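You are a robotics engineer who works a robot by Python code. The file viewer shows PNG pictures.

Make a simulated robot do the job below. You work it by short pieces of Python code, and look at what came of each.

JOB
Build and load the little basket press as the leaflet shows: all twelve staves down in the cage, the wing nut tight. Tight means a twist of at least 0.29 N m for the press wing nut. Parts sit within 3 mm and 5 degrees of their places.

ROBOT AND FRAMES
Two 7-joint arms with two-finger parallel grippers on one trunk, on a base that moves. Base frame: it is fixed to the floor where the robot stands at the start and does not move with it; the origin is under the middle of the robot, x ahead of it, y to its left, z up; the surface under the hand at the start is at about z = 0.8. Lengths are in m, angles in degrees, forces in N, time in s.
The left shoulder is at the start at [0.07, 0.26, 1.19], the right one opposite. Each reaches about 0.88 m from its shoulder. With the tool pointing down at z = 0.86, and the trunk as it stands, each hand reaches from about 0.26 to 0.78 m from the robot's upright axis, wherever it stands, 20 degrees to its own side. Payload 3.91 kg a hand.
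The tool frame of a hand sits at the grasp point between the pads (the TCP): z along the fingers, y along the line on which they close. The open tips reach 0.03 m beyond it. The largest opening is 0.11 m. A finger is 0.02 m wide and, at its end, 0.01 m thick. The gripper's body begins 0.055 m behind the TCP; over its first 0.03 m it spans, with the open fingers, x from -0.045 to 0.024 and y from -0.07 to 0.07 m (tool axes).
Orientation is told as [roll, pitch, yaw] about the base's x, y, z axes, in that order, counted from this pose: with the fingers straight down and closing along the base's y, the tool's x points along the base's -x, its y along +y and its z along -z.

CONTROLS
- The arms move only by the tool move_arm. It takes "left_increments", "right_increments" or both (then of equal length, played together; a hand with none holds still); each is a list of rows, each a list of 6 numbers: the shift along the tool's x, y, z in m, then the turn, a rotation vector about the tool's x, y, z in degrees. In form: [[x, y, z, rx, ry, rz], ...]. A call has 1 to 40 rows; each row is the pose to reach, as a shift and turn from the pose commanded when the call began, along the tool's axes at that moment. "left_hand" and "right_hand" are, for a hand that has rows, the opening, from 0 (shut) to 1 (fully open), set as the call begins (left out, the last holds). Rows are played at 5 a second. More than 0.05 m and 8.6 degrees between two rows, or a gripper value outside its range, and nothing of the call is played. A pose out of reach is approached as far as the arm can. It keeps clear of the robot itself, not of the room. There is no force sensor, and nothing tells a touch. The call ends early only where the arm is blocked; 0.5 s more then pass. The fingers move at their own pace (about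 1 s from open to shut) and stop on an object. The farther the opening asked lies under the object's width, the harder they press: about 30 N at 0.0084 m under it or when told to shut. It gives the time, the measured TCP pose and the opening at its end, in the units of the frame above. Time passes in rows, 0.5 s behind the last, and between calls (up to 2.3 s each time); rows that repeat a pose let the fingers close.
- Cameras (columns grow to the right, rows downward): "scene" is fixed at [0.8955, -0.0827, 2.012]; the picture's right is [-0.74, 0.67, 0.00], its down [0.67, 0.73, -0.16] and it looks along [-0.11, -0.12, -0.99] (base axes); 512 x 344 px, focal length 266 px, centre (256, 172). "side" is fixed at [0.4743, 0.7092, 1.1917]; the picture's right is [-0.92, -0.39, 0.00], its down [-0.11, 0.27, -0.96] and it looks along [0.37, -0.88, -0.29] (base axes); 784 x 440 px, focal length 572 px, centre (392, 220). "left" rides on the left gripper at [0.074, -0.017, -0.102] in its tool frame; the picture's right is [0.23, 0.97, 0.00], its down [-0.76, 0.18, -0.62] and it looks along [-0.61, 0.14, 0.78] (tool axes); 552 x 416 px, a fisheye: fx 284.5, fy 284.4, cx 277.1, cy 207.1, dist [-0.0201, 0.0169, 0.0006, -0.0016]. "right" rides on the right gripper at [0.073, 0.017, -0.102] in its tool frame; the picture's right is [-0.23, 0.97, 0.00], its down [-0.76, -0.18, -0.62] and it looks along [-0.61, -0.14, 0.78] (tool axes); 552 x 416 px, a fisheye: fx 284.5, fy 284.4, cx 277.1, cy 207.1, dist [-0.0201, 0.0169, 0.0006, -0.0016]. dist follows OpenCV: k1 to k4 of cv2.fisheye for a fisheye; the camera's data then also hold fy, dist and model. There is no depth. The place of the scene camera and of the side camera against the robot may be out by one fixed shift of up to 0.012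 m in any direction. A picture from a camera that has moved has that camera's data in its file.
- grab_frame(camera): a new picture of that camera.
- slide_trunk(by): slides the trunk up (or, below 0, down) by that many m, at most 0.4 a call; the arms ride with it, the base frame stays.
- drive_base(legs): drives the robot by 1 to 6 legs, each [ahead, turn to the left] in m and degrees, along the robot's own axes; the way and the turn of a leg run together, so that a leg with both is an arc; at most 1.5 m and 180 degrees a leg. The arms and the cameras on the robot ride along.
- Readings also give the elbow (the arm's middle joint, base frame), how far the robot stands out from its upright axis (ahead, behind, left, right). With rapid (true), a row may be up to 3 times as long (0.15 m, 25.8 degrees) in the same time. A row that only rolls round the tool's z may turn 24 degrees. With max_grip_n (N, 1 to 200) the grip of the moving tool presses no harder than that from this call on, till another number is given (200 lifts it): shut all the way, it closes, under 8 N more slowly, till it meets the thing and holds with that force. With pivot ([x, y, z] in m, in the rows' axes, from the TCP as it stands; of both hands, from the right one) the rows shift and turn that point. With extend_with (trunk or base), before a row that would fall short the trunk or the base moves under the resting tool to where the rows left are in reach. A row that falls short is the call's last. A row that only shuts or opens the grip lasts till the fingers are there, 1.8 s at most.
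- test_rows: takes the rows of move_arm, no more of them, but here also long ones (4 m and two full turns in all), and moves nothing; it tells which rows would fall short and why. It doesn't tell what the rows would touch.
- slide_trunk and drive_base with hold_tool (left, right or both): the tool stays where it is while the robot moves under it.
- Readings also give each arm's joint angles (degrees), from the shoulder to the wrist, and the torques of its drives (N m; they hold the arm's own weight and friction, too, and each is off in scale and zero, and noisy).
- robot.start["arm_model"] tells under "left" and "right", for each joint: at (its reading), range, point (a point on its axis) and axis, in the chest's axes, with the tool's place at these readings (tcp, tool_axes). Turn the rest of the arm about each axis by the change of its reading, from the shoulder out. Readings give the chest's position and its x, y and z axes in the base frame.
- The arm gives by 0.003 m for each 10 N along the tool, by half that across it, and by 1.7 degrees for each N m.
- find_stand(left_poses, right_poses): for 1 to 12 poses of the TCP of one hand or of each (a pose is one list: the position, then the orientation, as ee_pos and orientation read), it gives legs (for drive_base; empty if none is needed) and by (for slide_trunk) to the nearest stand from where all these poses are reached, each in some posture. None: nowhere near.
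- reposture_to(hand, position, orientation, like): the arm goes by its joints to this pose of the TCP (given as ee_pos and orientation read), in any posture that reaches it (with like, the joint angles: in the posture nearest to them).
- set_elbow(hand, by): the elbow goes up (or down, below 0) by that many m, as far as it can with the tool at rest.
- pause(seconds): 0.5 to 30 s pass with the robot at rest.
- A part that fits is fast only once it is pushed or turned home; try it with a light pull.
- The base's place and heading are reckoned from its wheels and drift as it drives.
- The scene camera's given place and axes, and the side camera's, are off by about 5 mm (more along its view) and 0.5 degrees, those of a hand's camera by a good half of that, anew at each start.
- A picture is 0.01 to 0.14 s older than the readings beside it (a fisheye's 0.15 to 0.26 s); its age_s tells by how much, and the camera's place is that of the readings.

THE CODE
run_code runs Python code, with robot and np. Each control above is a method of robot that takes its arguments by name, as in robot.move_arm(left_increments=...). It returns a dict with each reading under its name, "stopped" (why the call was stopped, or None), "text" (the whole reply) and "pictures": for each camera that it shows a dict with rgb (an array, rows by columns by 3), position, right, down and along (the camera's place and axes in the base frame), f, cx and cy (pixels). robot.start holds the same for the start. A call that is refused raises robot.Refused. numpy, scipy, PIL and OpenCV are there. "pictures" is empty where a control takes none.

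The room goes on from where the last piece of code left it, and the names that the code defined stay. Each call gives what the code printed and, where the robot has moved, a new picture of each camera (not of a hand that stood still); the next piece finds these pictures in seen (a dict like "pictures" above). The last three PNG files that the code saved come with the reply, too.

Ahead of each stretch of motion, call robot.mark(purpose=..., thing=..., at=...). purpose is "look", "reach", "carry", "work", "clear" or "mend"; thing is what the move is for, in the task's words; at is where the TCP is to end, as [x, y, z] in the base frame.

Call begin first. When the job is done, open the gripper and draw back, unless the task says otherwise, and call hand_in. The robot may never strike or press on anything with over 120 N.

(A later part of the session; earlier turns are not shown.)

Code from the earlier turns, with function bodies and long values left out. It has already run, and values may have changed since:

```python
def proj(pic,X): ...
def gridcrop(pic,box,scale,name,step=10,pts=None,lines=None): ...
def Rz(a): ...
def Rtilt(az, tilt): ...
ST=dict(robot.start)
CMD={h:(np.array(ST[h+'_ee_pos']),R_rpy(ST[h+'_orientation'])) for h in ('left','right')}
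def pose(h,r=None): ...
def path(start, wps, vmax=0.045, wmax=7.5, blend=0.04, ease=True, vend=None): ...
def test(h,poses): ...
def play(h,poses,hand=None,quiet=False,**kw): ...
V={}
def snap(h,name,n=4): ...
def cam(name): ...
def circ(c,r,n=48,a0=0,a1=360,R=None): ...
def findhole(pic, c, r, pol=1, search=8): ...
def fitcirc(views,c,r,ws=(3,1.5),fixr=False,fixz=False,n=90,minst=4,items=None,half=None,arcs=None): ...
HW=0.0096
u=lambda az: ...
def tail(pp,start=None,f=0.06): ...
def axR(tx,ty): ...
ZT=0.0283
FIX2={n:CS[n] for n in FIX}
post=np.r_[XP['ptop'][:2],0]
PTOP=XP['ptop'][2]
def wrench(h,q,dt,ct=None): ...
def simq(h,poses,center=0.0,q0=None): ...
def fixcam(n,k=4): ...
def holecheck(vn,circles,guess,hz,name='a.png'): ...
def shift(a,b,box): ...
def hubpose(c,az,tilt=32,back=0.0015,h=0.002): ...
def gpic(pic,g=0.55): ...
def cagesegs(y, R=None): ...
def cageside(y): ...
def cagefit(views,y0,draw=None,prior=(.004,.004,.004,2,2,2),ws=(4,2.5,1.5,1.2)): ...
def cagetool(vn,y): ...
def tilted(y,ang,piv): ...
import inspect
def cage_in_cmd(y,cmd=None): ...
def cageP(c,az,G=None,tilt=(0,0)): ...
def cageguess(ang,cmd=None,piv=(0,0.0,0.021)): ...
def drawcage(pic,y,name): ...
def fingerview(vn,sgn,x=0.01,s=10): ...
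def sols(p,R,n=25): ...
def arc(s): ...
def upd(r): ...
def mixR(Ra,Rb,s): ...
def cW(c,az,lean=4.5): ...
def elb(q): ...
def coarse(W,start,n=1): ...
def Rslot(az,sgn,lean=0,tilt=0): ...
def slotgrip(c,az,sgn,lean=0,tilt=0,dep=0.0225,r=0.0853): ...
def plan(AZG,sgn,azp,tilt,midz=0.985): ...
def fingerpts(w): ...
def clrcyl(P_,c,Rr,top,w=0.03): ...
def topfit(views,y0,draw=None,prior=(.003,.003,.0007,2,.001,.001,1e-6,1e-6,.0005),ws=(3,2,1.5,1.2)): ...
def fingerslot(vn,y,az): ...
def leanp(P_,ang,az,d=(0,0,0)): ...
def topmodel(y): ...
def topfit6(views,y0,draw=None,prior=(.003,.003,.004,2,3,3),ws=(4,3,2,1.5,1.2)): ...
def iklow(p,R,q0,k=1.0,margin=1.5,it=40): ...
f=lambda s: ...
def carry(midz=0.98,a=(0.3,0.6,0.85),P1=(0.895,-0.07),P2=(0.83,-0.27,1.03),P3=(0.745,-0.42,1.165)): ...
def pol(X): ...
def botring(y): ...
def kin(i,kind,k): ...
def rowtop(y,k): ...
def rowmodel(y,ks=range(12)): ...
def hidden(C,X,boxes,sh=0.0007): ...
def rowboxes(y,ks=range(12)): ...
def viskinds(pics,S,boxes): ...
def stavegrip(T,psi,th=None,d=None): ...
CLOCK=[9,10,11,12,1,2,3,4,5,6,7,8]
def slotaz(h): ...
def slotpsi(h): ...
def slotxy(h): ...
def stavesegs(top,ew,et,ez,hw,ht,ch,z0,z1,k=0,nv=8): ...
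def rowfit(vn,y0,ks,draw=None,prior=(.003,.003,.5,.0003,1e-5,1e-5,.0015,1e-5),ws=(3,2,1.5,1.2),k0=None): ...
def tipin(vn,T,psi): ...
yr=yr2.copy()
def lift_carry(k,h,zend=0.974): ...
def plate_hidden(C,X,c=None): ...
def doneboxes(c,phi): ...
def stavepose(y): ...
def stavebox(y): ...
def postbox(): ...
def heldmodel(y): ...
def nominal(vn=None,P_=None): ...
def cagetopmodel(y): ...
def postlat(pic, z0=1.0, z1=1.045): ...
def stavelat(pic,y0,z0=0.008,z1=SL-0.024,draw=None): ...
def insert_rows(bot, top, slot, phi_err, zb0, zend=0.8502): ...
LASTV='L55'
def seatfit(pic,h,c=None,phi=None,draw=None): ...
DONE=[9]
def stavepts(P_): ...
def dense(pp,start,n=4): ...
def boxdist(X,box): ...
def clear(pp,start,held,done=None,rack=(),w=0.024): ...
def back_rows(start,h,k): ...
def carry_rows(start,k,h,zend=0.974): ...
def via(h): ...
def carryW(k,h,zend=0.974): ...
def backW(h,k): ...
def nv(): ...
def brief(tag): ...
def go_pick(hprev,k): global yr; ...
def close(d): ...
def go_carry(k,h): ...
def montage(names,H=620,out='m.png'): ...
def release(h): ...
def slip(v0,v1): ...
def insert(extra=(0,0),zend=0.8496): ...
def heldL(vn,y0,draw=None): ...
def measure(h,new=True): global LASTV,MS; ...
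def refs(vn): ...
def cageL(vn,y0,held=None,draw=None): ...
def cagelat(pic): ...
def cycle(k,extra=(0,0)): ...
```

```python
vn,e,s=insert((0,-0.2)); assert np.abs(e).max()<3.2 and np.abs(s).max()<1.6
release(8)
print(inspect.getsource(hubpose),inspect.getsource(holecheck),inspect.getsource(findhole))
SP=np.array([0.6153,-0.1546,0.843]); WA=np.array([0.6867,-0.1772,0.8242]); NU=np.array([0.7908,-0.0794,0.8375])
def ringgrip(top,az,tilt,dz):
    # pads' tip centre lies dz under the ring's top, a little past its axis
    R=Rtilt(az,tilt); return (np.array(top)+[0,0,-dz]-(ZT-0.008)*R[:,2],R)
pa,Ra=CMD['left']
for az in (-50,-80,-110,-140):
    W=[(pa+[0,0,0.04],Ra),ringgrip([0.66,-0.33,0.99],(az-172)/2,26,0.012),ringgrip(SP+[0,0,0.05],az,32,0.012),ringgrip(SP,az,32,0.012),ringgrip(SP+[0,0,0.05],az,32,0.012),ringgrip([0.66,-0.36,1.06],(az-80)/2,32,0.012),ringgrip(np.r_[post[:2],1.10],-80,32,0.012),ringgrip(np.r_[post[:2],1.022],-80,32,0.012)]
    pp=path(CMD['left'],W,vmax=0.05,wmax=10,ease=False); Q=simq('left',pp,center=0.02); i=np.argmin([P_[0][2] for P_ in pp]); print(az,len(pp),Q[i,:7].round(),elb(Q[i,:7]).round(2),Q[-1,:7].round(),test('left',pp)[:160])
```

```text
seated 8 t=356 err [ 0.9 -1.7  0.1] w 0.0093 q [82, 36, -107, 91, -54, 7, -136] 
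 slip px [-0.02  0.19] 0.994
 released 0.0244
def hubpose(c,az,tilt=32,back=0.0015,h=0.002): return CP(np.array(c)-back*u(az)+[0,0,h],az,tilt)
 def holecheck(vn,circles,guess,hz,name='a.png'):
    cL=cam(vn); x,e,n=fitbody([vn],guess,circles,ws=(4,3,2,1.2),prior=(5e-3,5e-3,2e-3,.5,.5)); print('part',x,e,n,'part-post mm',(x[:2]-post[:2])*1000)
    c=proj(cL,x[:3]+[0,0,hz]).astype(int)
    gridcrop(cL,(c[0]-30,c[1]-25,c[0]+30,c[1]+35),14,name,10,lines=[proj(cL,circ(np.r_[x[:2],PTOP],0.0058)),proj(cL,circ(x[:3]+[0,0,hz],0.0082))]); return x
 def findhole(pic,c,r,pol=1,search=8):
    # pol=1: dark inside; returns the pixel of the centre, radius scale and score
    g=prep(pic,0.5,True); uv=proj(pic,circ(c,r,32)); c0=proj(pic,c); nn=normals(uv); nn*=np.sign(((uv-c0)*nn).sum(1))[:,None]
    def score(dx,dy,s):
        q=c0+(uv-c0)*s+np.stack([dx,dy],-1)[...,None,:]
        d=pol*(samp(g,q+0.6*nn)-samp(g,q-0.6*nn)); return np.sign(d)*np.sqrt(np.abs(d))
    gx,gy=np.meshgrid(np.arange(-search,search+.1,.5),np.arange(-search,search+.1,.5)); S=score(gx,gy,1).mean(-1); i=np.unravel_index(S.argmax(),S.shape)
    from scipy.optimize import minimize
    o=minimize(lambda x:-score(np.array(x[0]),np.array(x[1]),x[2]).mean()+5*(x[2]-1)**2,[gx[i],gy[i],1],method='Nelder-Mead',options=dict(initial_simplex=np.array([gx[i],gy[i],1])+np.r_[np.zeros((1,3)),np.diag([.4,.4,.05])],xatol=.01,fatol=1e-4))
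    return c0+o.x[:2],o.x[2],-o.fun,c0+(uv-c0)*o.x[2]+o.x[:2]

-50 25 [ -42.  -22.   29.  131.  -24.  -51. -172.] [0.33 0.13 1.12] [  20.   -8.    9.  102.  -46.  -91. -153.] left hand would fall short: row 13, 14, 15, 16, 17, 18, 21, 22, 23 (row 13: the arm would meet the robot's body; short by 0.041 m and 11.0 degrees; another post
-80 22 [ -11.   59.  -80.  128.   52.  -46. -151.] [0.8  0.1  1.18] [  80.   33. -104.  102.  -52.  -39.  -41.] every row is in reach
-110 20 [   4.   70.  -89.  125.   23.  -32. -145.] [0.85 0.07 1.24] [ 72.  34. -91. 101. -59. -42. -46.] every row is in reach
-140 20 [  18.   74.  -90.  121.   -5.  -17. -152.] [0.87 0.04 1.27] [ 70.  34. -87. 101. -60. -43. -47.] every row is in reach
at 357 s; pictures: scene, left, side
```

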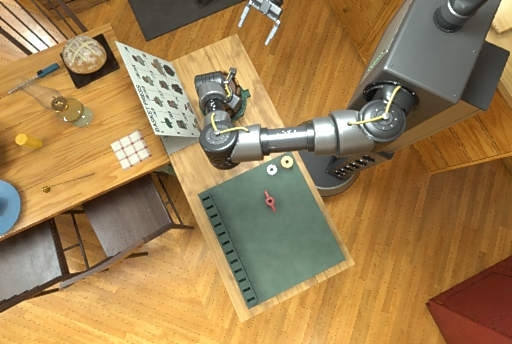

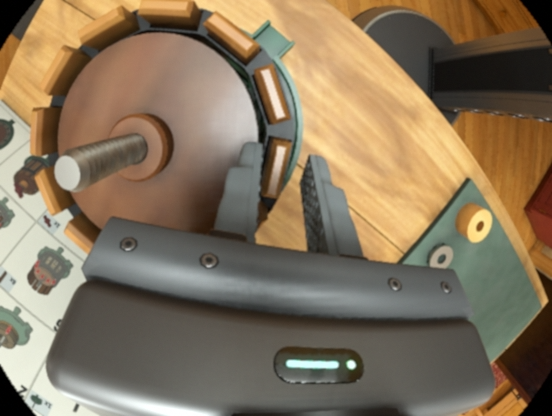

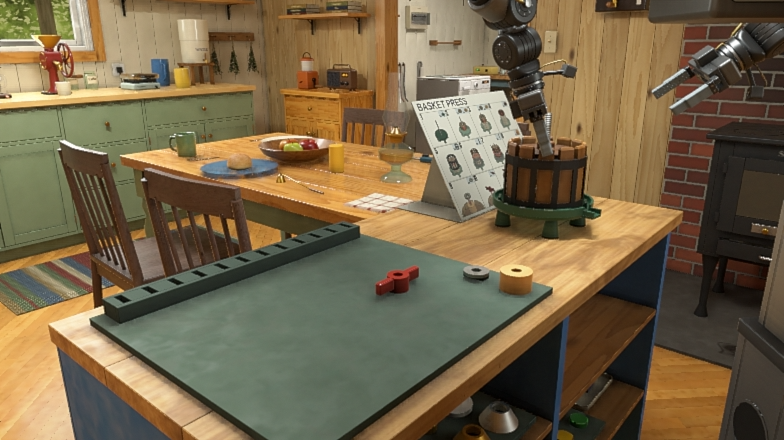

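```python
AZS=-125; pa,Ra=CMD['left']; ex=[(pa+[0,0,d],Ra) for d in (0.005,0.019)]
W=[(pa+[0,0,0.04],Ra),ringgrip([0.635,-0.37,1.015],-155,25,0.012),ringgrip(SP+[0,-0.03,0.07],AZS,32,0.012),ringgrip(SP+[0,0,0.045],AZS,32,0.012)]
pp=ex+tail(path(ex[-1],W,vmax=0.045,blend=0.02)); print(len(pp),test('left',pp),clear(pp[2:],pp[1],False))
robot.mark(purpose='reach',thing='spacer block',at=[float(x) for x in ringgrip(SP,AZS,32,0.012)[0]])
play('left',pp,quiet=True); brief('hover')
n=nv(); vn='L%d'%n; snap('left',vn); snap('right','R%d'%n); fixcam('side')
print(vn,fitcirc([vn],SP,0.0082,fixz=True),fitcirc([vn],SP,0.0262,fixz=True))
m=proj(cam(vn),SP).astype(int); gridcrop(cam(vn),(m[0]-70,m[1]-70,m[0]+110,m[1]+70),4,'p.png',0,lines=[proj(cam(vn),circ(SP,r)) for r in(0.0082,0.0262)])
montage(['p.png',gpic(cam('R%d'%n),0.7)['rgb'][0:180,190:365][::-1,::-1]],H=620)
```

```text
14 every row is in reach {'post': 38, 'plate': 23, 'staves': 9, 'leaf': 223}
hover t=360 err [-0.1  0.5  1.9] w 0.0244 q [31, 73, -116, 125, 17, -25, -146] 
L92 (array([ 0.6148, -0.1547,  0.843 ,  0.0084]), np.float64(0.11405524434900714), 70) (array([ 0.6149, -0.1547,  0.843 ,  0.0261]), np.float64(0.11473227937494203), 43)
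at 360 s; pictures: scene, left, side, m.png
```

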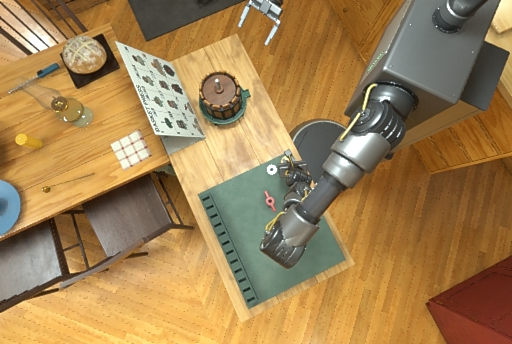

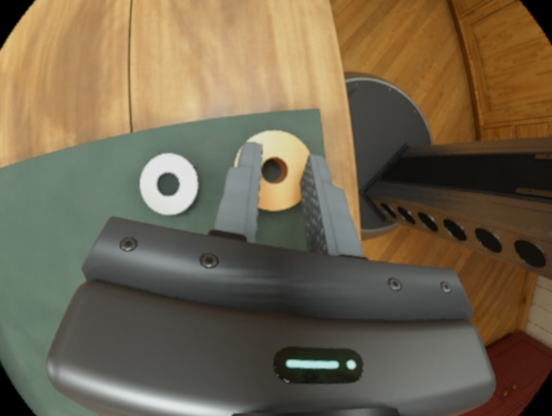

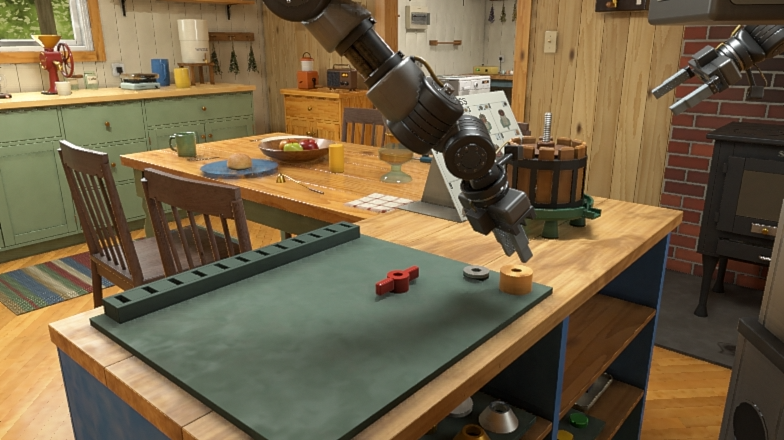

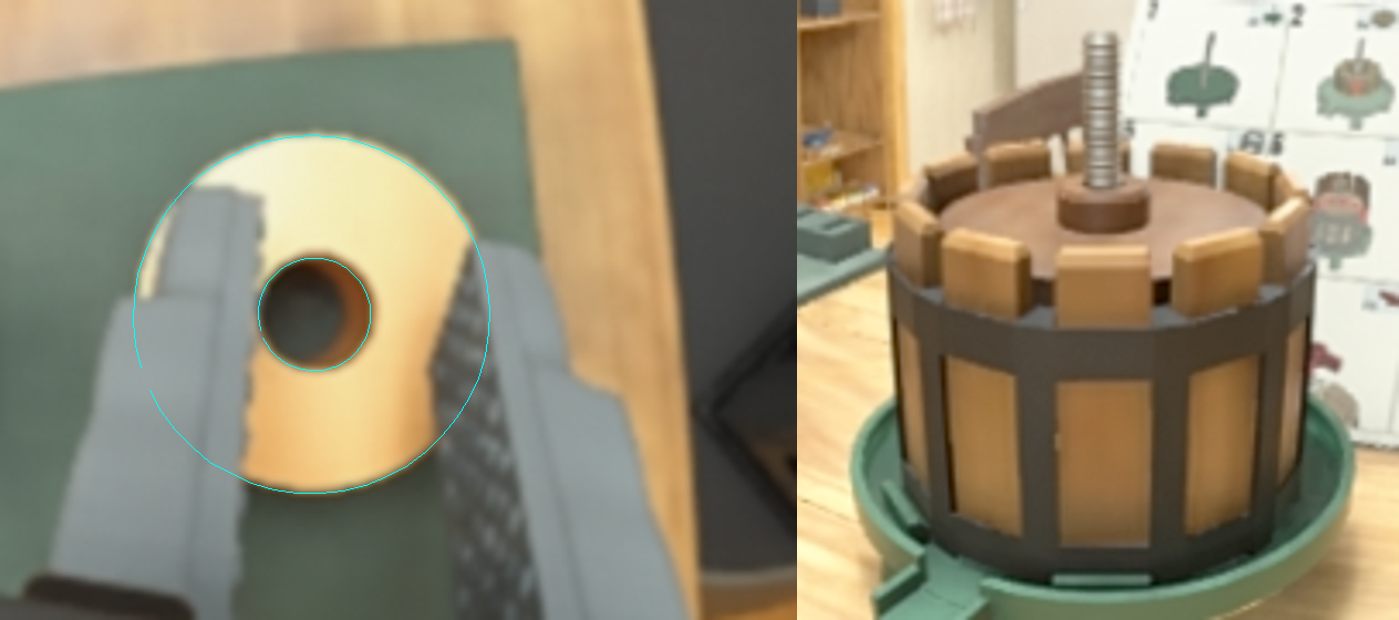

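```python
print('washer',fitcirc([vn],WA,0.0082,fixz=True),fitcirc([vn],WA,0.0223,fixz=True))
SP=np.array([0.6150,-0.1548,0.843]); g=ringgrip(SP,AZS,32,0.011); pa,Ra=CMD['left']
pp=[(pa+(g[0]-pa)*f,Ra) for f in (0.03,0.1,0.2,0.34,0.55,0.76,0.92,0.995,1)]
play('left',pp,hand=0.068/0.11,quiet=True); brief('at spacer')
n=nv(); vn='L%d'%n; snap('left',vn); x=fitcirc([vn],SP,0.0262,fixz=True)[0]; x2=fitcirc([vn],SP,0.0083,fixz=True)[0]; print(x,x2)
v=V[vn]; lat=(x[:3]-v['p'])@v['R'][:,1]; print('lateral',lat,'err',(pose('left')[0]-CMD['left'][0]))
assert abs(lat)<0.003 and np.abs(pose('left')[0]-CMD['left'][0]).max()<0.003 and ST['left_width']>0.065
pa,Ra=CMD['left']; play('left',[(pa+lat*Ra[:,1],Ra)]*2,hand=0.0,max_grip_n=20,quiet=True); brief('closed')
```

```text
washer (array([ 0.686 , -0.1775,  0.8242,  0.0084]), np.float64(0.022972683012625485), 92) (array([ 0.686 , -0.1775,  0.8242,  0.0221]), np.float64(0.10689920532772884), 92)
at spacer t=362 err [-0.9 -0.5  0.4] w 0.0675 q [29, 67, -117, 116, 20, -22, -145] 
[ 0.615  -0.1547  0.843   0.0256] [ 0.615  -0.1546  0.843   0.0084]
lateral -0.0006085756021774262 err [-0.0009 -0.0005  0.0004]
closed t=364 err [-0.3 -0.2  1.4] w 0.0512 q [29, 67, -117, 116, 20, -22, -145]
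at 364 s; pictures: scene, left, side
```

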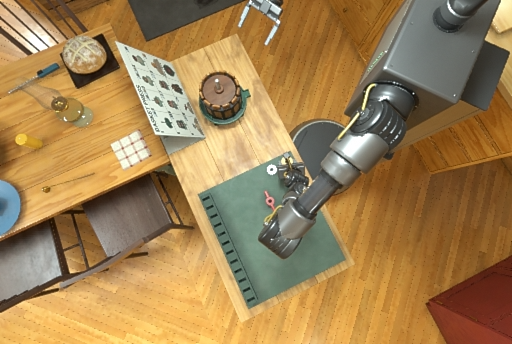

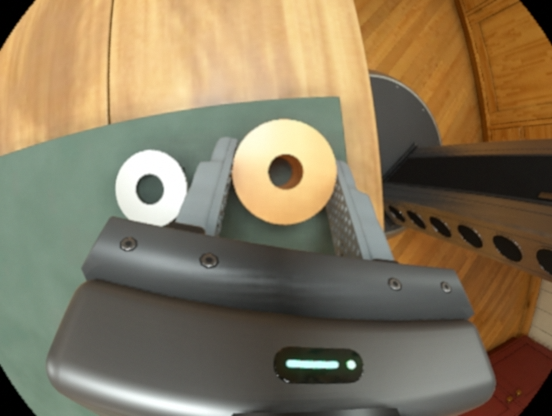

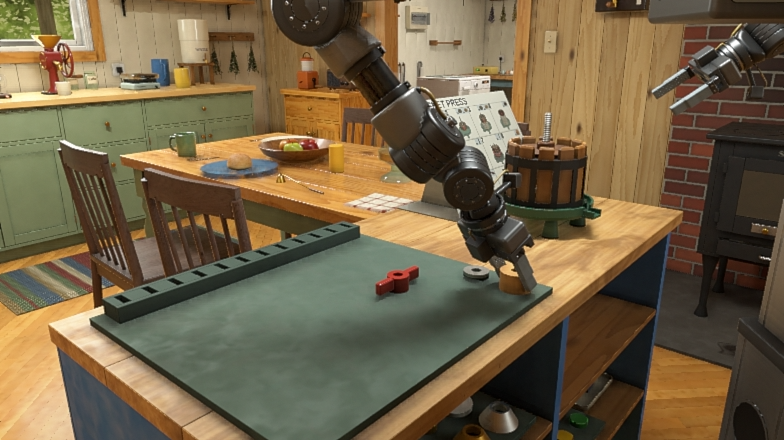

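```python
PX=np.array([0.6371,-0.5572]); AZP=-100
def holdframe(top,az): 
    p,R=CMD['left']; Rs=Rz(az); return R.T@(np.array(top)-p),R.T@Rs
GS=holdframe(SP,AZS); hp=lambda c,az,G: cageP(c,az,G)
pa,Ra=CMD['left']; ex=[(pa+[0,0,0.004],Ra)]
W=[hp(SP+[0,0,0.04],AZS,GS),hp([0.63,-0.30,1.0],-116,GS),hp([0.636,-0.44,1.105],-106,GS),hp(np.r_[PX,1.108],AZP,GS),hp(np.r_[PX,1.090],AZP,GS)]
pp=ex+tail(path(ex[-1],W,vmax=0.045,blend=0.022,vend=0.25)); print(len(pp),test('left',pp+path(pp[-1],[hp(np.r_[PX,1.02],AZP,GS)],ease=False)))
cs=np.array([P_[0]+P_[1]@GS[0] for P_ in pp]); print(np.c_[np.linalg.norm(cs[:,:2]-PX,axis=1),cs[:,2]-0.032].round(3)[5:].T)
robot.mark(purpose='carry',thing='spacer block',at=[float(x) for x in hp(np.r_[PX,1.022],AZP,GS)[0]])
play('left',pp,quiet=True); brief('over post')
n=nv(); vn='L%d'%n; snap('left',vn); snap('right','R%d'%n); fixcam('side')
v=V[vn]; top=v['p']+v['R']@GS[0]
xs=fitcirc([vn],top,0.0256,fixz=True)[0]; xh=fitcirc([vn],top,0.0083,fixz=True)[0]; a,b=None,fitcirc([vn],np.r_[PX,0.974],0.0675,fixz=True)[0]; print('spacer',xs,xh,'plate',b)
m=proj(cam(vn),top).astype(int); gridcrop(cam(vn),(m[0]-30,m[1]-30,m[0]+30,m[1]+30),10,'p.png',10,lines=[proj(cam(vn),circ(xh[:3],0.0082)),proj(cam(vn),circ(np.r_[PX,PTOP],0.006)),proj(cam(vn),circ(xh[:3]-[0,0,0.032],0.0082))])
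gridcrop(gpic(cam('R%d'%n),0.8),(240,130,315,215),8,'q.png',10); gridcrop(FIX2['side'],(525,80,575,135),12,'r.png',10)
montage(['p.png','q.png','r.png'],H=560)
```

```text
16 every row is in reach
[[0.278 0.243 0.207 0.171 0.136 0.094 0.052 0.02  0.    0.    0.   ]
 [0.951 0.979 1.006 1.032 1.059 1.074 1.075 1.075 1.068 1.059 1.058]]
over post t=367 err [ 0.  -0.7  1.8] w 0.0512 q [87, 40, -101, 106, -50, -23, -61] 
spacer [ 0.6376 -0.5582  1.0919  0.0259] [ 0.6376 -0.5581  1.0919  0.0085] plate [ 0.6377 -0.5582  0.974   0.0673]
at 367 s; pictures: scene, left, side, m.png
```

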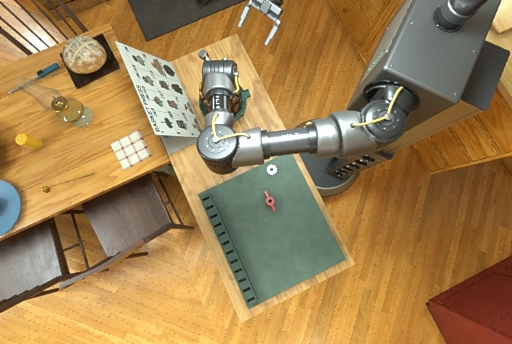

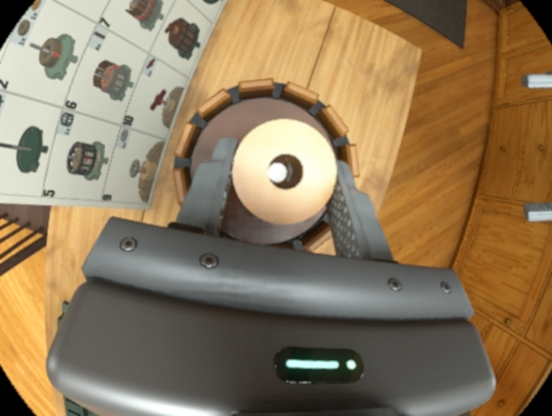

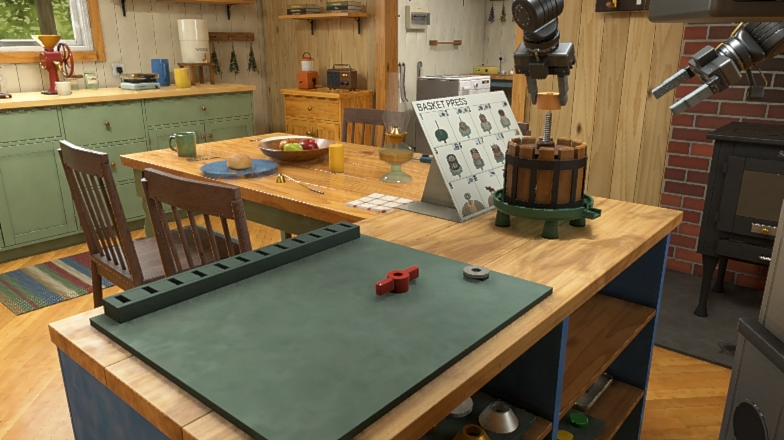

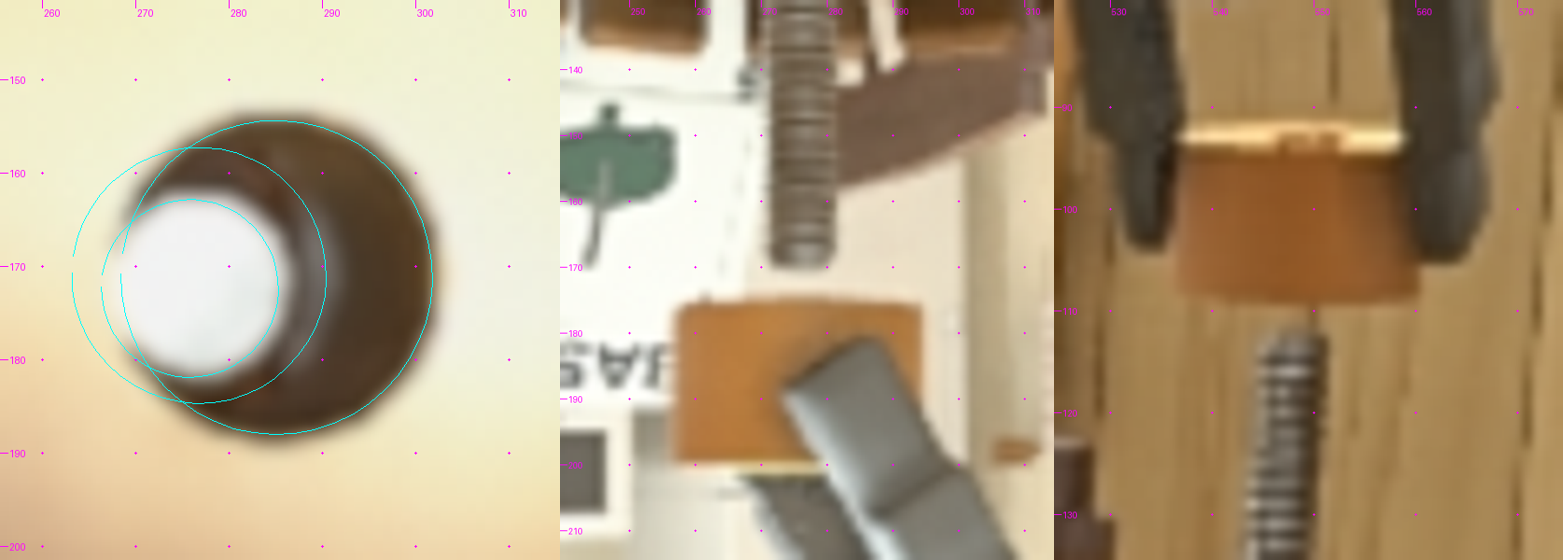

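```python
pa,Ra=CMD['left']; d=np.array([-0.0003,0.0004,0]); tq0=np.array(ST['left_joint torques'])
zs=[1.0885,1.084,1.078,1.068,1.054,1.041,1.031,1.0245,1.0212,1.021]
pp=[(pa+d+[0,0,z-1.090],Ra) for z in zs]
play('left',pp,quiet=True); brief('down'); print(wrench('left',ST['left_joint angles'],np.array(ST['left_joint torques'])-tq0,ct=GS[0])[0])
n=nv(); vn='L%d'%n; snap('left',vn); snap('right','R%d'%n); fixcam('side')
v=V[vn]; top=v['p']+v['R']@GS[0]; print(top,fitcirc([vn],top,0.0256,fixz=True)[0],fitcirc([vn],np.r_[PX,PTOP],0.0062,fixz=True)[0])
gridcrop(gpic(cam('R%d'%n),0.8),(235,100,320,185),8,'q.png',10); gridcrop(FIX2['side'],(520,105,575,160),12,'r.png',10)
montage(['q.png','r.png'],H=560)
```

```text
down t=369 err [-0.5 -0.6  1.5] w 0.0512 q [79, 39, -104, 101, -41, -26, -68] 
[-0.1226 -3.2752 -1.1154]
[ 0.6369 -0.5571  1.0223] [ 0.6373 -0.5576  1.0223  0.026 ] [ 0.6375 -0.5581  1.051   0.0059]
at 369 s; pictures: scene, left, side, m.png
```

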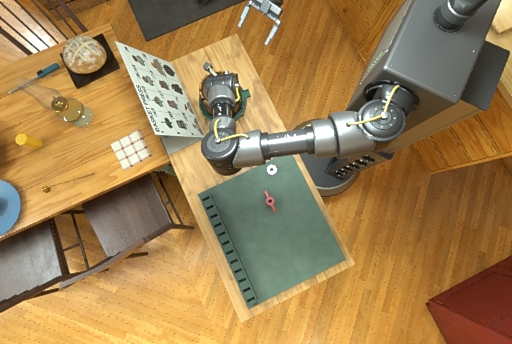

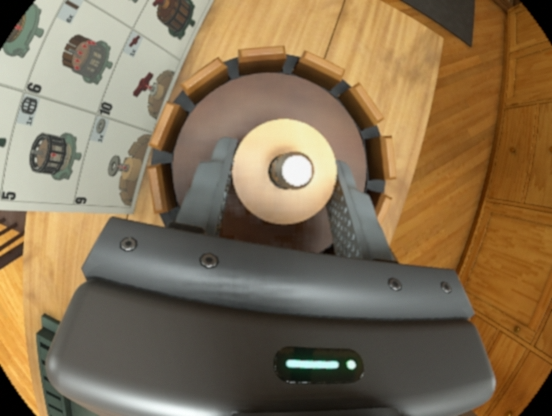

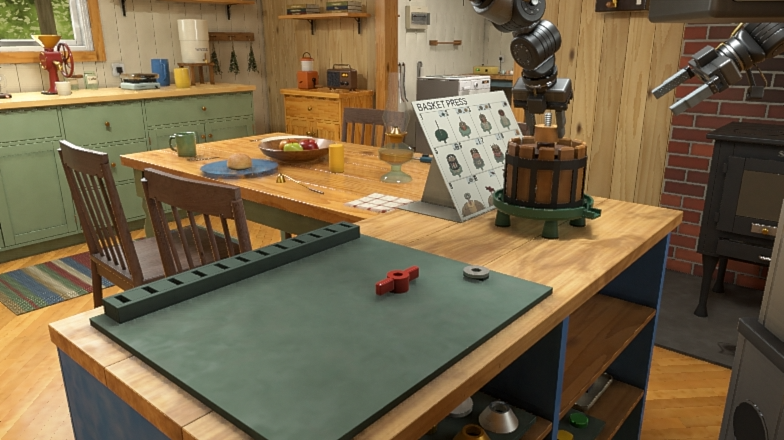

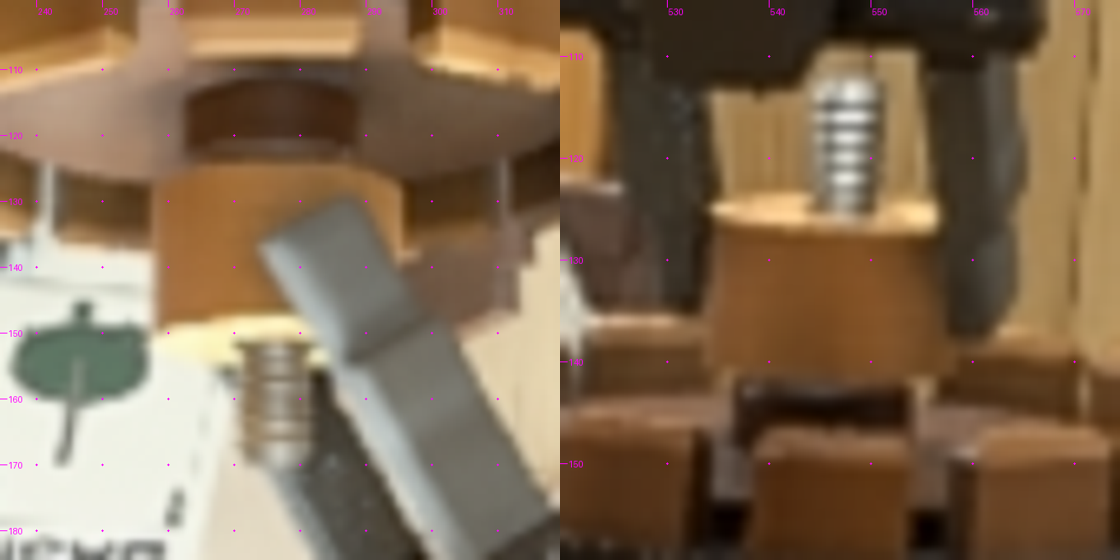

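```python
pa,Ra=CMD['left']; play('left',[(pa+[0,-0.0002,-0.0014],Ra)],quiet=True); brief('set'); snap('right','Rs1')
robot.mark(purpose='clear',thing='spacer block',at=[float(x) for x in pa+[0,0,0.06]])
play('left',[(pa+[0,-0.0002,-0.001],Ra)],hand=0.064/0.11,quiet=True); snap('right','Rs2'); print(shift(cam('Rs1'),cam('Rs2'),(254,118,272,152)),shift(cam('R%d'%n),cam('Rs2'),(254,122,272,152)))
WA=np.array([0.6861,-0.1776,0.8242]); AZW=-110; TW=20; WT=0.005
def washgrip(top,az):
    R=Rtilt(az,TW); corner=np.array(top)+[0,0,-WT-0.0012]-0.005*u(az); return (corner-R@[-HW,0,ZT],R)
pa,Ra=CMD['left']; ex=[(pa+[0,0,d],Ra) for d in (0.004,0.016)]
W=[(pa+[0,0,0.04]-0.012*u(AZP),Ra),washgrip([0.65,-0.45,1.045],-102),washgrip([0.67,-0.33,0.985],-106),washgrip(WA+[0,-0.02,0.06],AZW),washgrip(WA+[0,0,0.032],AZW)]
pp=ex+tail(path(ex[-1],W,vmax=0.045,blend=0.02)); print(len(pp),test('left',pp),clear(pp[2:],pp[1],False,w=0.064))
robot.mark(purpose='reach',thing='washer',at=[float(x) for x in washgrip(WA,AZW)[0]])
play('left',pp,quiet=True); brief('hover')
n=nv(); vn='L%d'%n; snap('left',vn); snap('right','R%d'%n); fixcam('side')
print(vn,fitcirc([vn],WA,0.0083,fixz=True)[0],fitcirc([vn],WA,0.0221,fixz=True)[0],fitcirc([vn],WA,0.0221,fixr=True)[0])
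sd=FIX2['side']; v=V[vn]; tips=np.array([v['p']+v['R']@[x,y,ZT] for x in(-HW,HW) for y in(-0.032,0.032)])
gridcrop(gpic(sd,0.8),(445,235,510,295),10,'r.png',10,lines=[proj(sd,circ(WA,0.0221)),proj(sd,circ(WA-[0,0,WT],0.0221))],pts=proj(sd,tips))
gridcrop(gpic(cam('R%d'%n),0.8),(235,100,320,185),8,'q.png',10)
montage(['q.png','r.png'],H=560)
```

```text
set t=370 err [0.1 1.1 2.2] w 0.0512 q [79, 39, -104, 101, -41, -26, -68] 
(array([-0.29, -0.64]), 0.991) (array([-0.89, -1.5 ]), 0.919)
15 every row is in reach {'post': 24, 'plate': 41, 'staves': 40, 'leaf': 193}
hover t=374 err [-0.1  0.7  2.1] w 0.0641 q [44, 72, -117, 121, -1, -34, -119] 
L96 [ 0.6862 -0.1779  0.8242  0.0084] [ 0.6862 -0.1779  0.8242  0.0221] [ 0.6862 -0.1779  0.8238  0.0221]
at 374 s; pictures: scene, left, side, m.png
```

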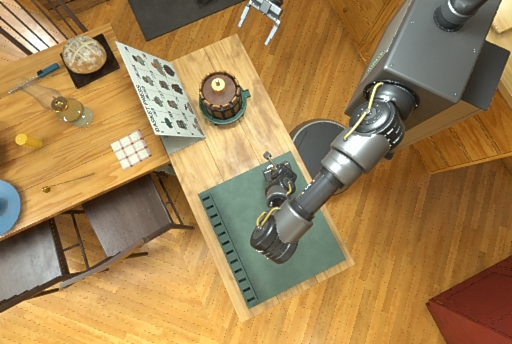

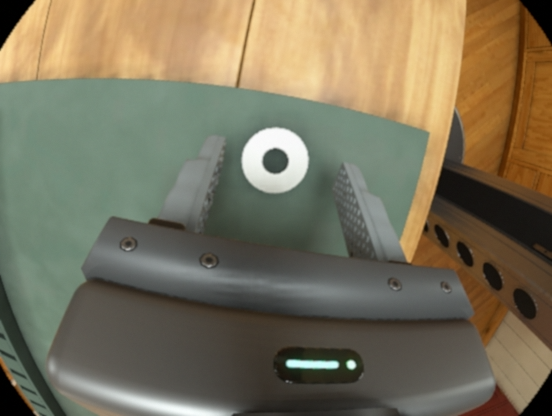

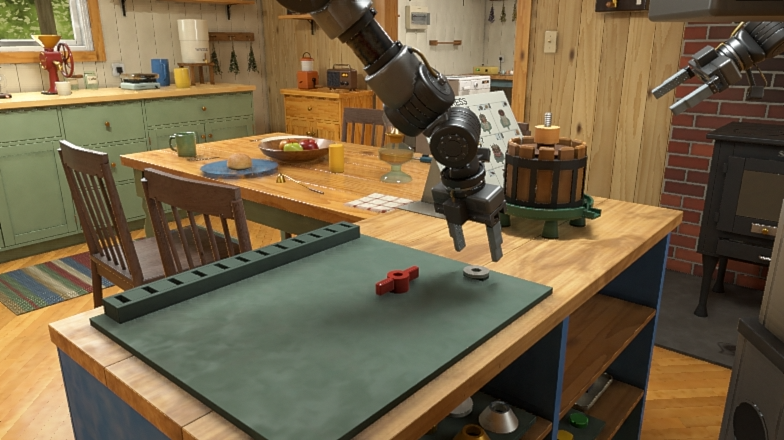

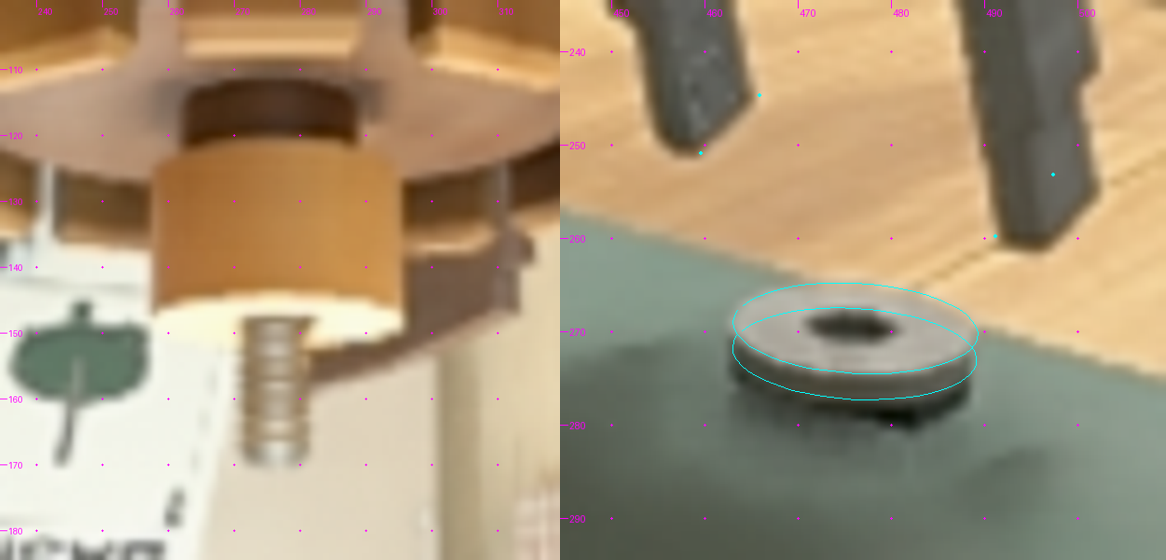

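```python
r=cam('R96'); sd=FIX2['side']
def ringmodel(y,Rr,H):
    R=axR(y[3],y[4]); c=np.array(y[:3]); out=[]
    for k in range(24):
        a=np.radians(15*k+np.linspace(-6,6,3)); e=np.c_[np.cos(a),np.sin(a),0*a]@R.T
        out+=[('top',k,c+Rr*e),('bot',k,c+Rr*e-H*R[:,2])]
    return out
def ringlines(pic,y,Rr,H): return [proj(pic,s[2]) for s in ringmodel(y,Rr,H)]
ys=[0.6372,-0.5574,1.018,0,0]
gridcrop(gpic(r,0.8),(250,105,302,160),14,'q.png',0,lines=ringlines(r,ys,0.0256,0.032)); gridcrop(sd,(528,115,566,152),20,'r.png',0,lines=ringlines(sd,ys,0.0256,0.032))
montage(['q.png','r.png'],H=760)
```

```text
at 374 s; pictures: m.png
```

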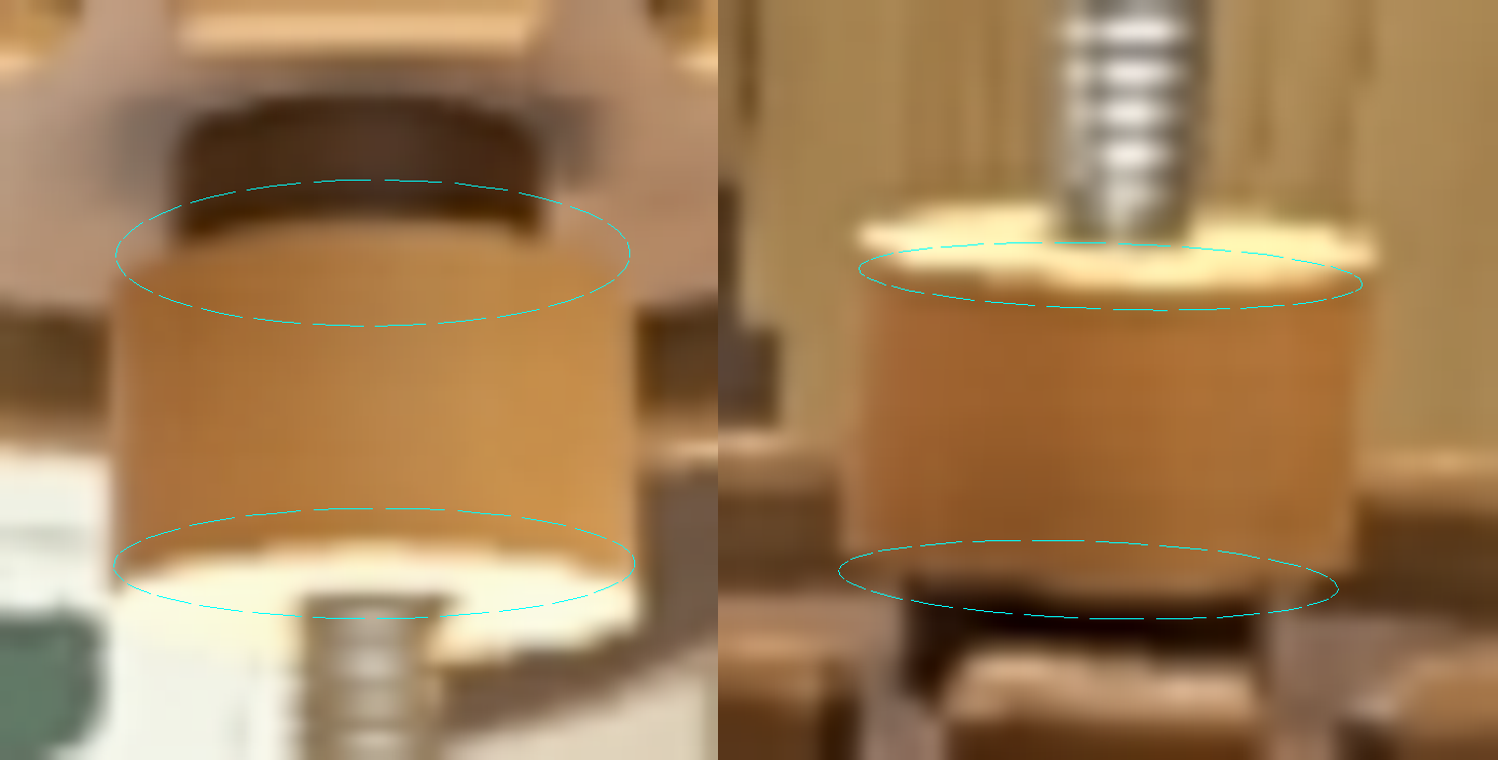

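```python
WA=np.array([0.6862,-0.1779,0.8240]); g=washgrip(WA,AZW); pa,Ra=CMD['left']
pp=[(pa+(g[0]+[0,0,-0.0008]-pa)*f,Ra) for f in (0.1,0.35,0.65,0.87,0.995,1)]
play('left',pp,hand=0.058/0.11,quiet=True); brief('at washer')
n=nv(); vn='L%d'%n; snap('left',vn); fixcam('side'); x=fitcirc([vn],WA,0.0221,fixr=True)[0]; x2=fitcirc([vn],WA,0.0084,fixz=True)[0]; print(x,x2)
v=V[vn]; lat=(x[:3]-v['p'])@v['R'][:,1]; cn=v['p']+v['R']@[-HW,0,ZT]; print('lateral',lat,'corner rel top',(cn-x[:3])@u(AZW),cn[2]-x[2])
sd=FIX2['side']; tips=np.array([v['p']+v['R']@[x_,y,ZT] for x_ in(-HW,HW) for y in(-0.029,0.029)])
gridcrop(gpic(sd,0.8),(445,245,510,295),12,'r.png',10,lines=[proj(sd,circ(WA,0.0221)),proj(sd,circ(WA-[0,0,WT],0.0221))],pts=proj(sd,tips))
assert abs(lat)<0.003 and -0.009<cn[2]-x[2]<-0.005
pa,Ra=CMD['left']; play('left',[(pa+lat*Ra[:,1],Ra)]*2,hand=0.0,max_grip_n=20,quiet=True); brief('closed')
```

```text
at washer t=376 err [-0.6  1.3  0.5] w 0.0584 q [41, 68, -117, 115, 3, -32, -120] 
[ 0.6864 -0.1763  0.8235  0.0221] [ 0.6864 -0.1764  0.824   0.0085]
lateral -0.0008716418039398893 corner rel top -0.004821900883450653 -0.005763835206264556
closed t=377 err [-1.1  0.5  0.2] w 0.0418 q [41, 68, -117, 115, 2, -32, -120]
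at 377 s; pictures: scene, left, side, r.png
```

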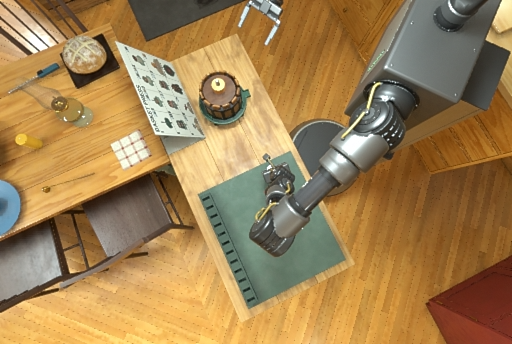

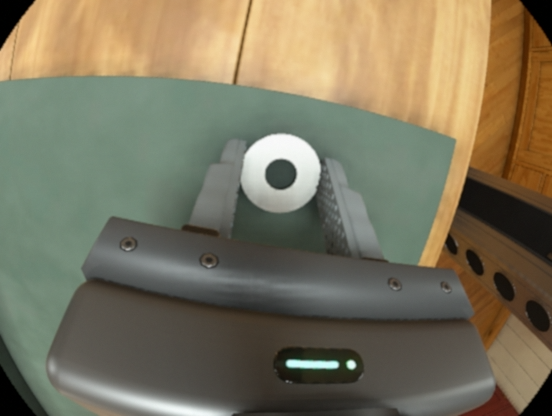

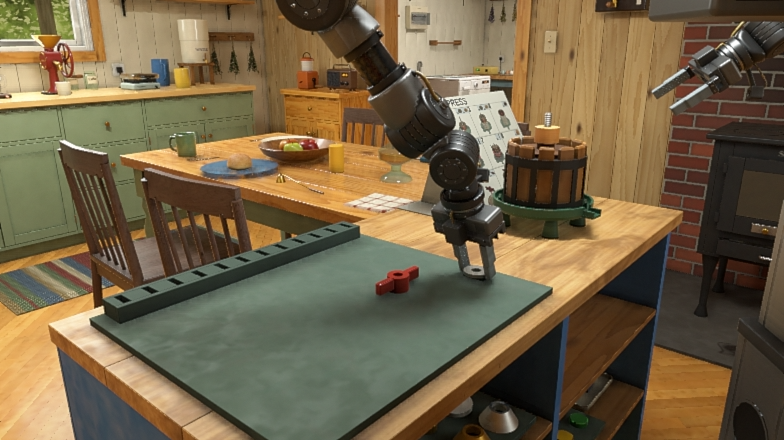

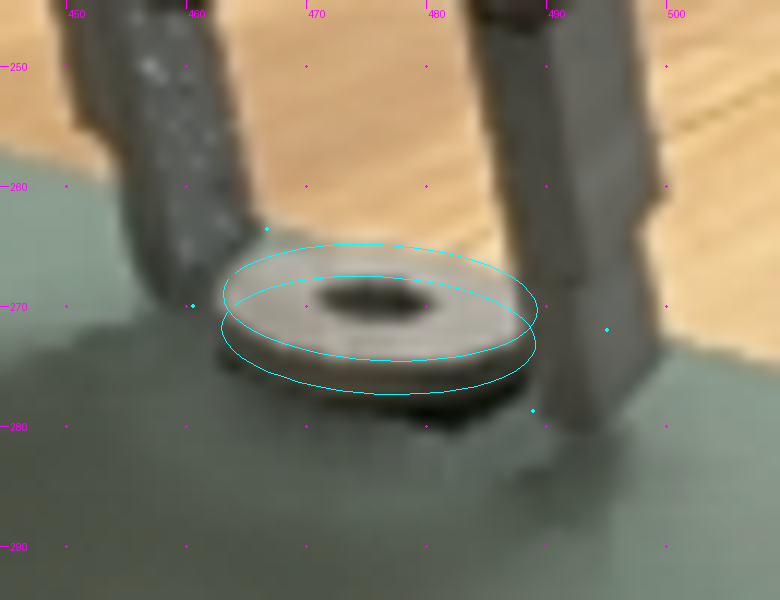

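```python
GW=holdframe(np.r_[WA[:2],0.8238],AZW); pa,Ra=CMD['left']; ex=[(pa+[0,0,0.003],Ra)]
W=[hp(WA+[0,0,0.04],AZW,GW),hp([0.67,-0.31,0.98],-107,GW),hp([0.648,-0.44,1.075],-103,GW),hp(np.r_[PX,1.08],AZP,GW),hp(np.r_[PX,1.064],AZP,GW)]
pp=ex+tail(path(ex[-1],W,vmax=0.042,blend=0.022,vend=0.25)); print(len(pp),test('left',pp+path(pp[-1],[hp(np.r_[PX,1.026],AZP,GW)],ease=False)))
robot.mark(purpose='carry',thing='washer',at=[float(x) for x in hp(np.r_[PX,1.028],AZP,GW)[0]])
play('left',pp,quiet=True); brief('over post')
n=nv(); vn='L%d'%n; snap('left',vn); snap('right','R%d'%n); fixcam('side')
v=V[vn]; top=v['p']+v['R']@GW[0]
xs=fitcirc([vn],top,0.0221,fixz=True)[0]; xh=fitcirc([vn],top,0.0083,fixz=True)[0]; b=fitcirc([vn],np.r_[PX,0.974],0.0675,fixz=True)[0]; print('washer',xs,xh,'plate',b)
m=proj(cam(vn),top).astype(int); gridcrop(cam(vn),(m[0]-50,m[1]-50,m[0]+50,m[1]+50),6,'p.png',10,lines=[proj(cam(vn),circ(xh[:3],0.0083)),proj(cam(vn),circ(np.r_[PX,PTOP],0.006)),proj(cam(vn),circ(xs[:3],0.0221))])
gridcrop(gpic(cam('R%d'%n),0.8),(245,140,310,200),9,'q.png',10); gridcrop(FIX2['side'],(527,90,570,130),14,'r.png',10)
montage(['p.png','q.png','r.png'],H=520)
```

```text
17 every row is in reach
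over post t=380 err [ 0.2 -1.   2.8] w 0.0418 q [92, 32, -105, 97, -59, -12, -57] 
washer [ 0.6381 -0.5578  1.0664  0.0219] [ 0.6383 -0.5576  1.0664  0.0086] plate [ 0.6386 -0.5573  0.974   0.0672]
at 381 s; pictures: scene, left, side, m.png
```

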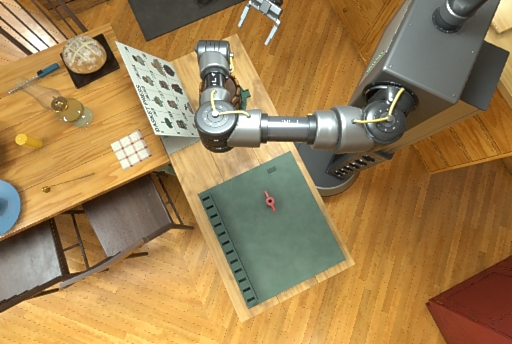

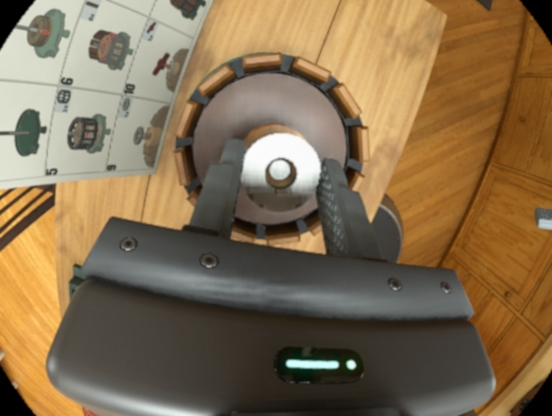

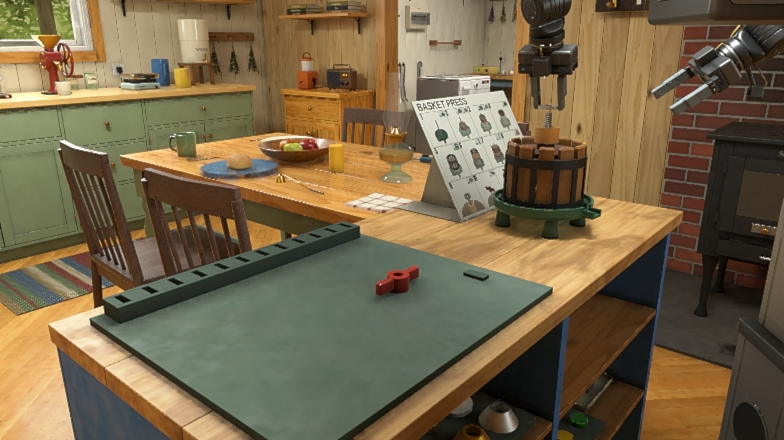

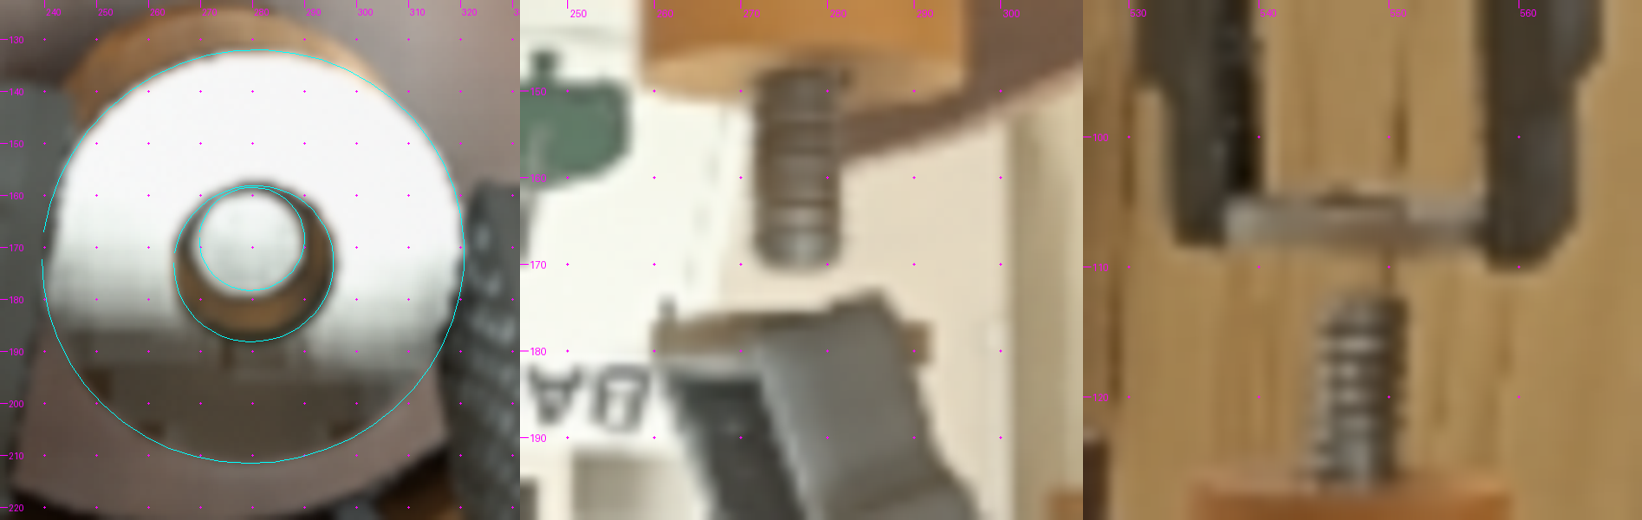

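```python
pa,Ra=CMD['left']; d=np.array([-0.0006,0.0008,0])
pp=[(pa+d+[0,0,-z],Ra) for z in (0.0015,0.005,0.010,0.017,0.025,0.031,0.0338,0.034)]
play('left',pp,quiet=True); brief('down')
n=nv(); vn='L%d'%n; snap('left',vn); snap('right','R%d'%n); fixcam('side')
v=V[vn]; top=v['p']+v['R']@GW[0]; print(top,fitcirc([vn],top,0.0221,fixz=True)[0],fitcirc([vn],np.r_[PX,PTOP],0.0062,fixz=True)[0])
gridcrop(gpic(cam('R%d'%n),0.8),(245,120,310,180),9,'q.png',10); gridcrop(FIX2['side'],(527,100,570,140),14,'r.png',10)
montage(['q.png','r.png'],H=480)
for nm in ('side','scene'): print(nm,proj(FIX2[nm],NU))
print([(k,np.round(proj(cam(k),NU))) for k in V if k[0]=='L' and 0<proj(cam(k),NU)[0]<552 and 0<proj(cam(k),NU)[1]<240 and np.linalg.norm(cam(k)['position']-NU)<0.36])
```

```text
down t=382 err [-2.8 -0.7  2. ] w 0.0414 q [88, 32, -106, 95, -56, -14, -59] 
[ 0.6346 -0.5567  1.0316] [ 0.6353 -0.5567  1.0316  0.0219] [ 0.6361 -0.5574  1.051   0.0061]
side [397.5076 273.9861]
scene [269.6422 200.6222]
[('L2', array([145., 183.])), ('L3', array([ 87., 133.])), ('L4', array([ 87., 133.])), ('L4b', array([ 87., 133.])), ('L20', array([176.,  17.]))]
at 382 s; pictures: scene, left, side, m.png
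```

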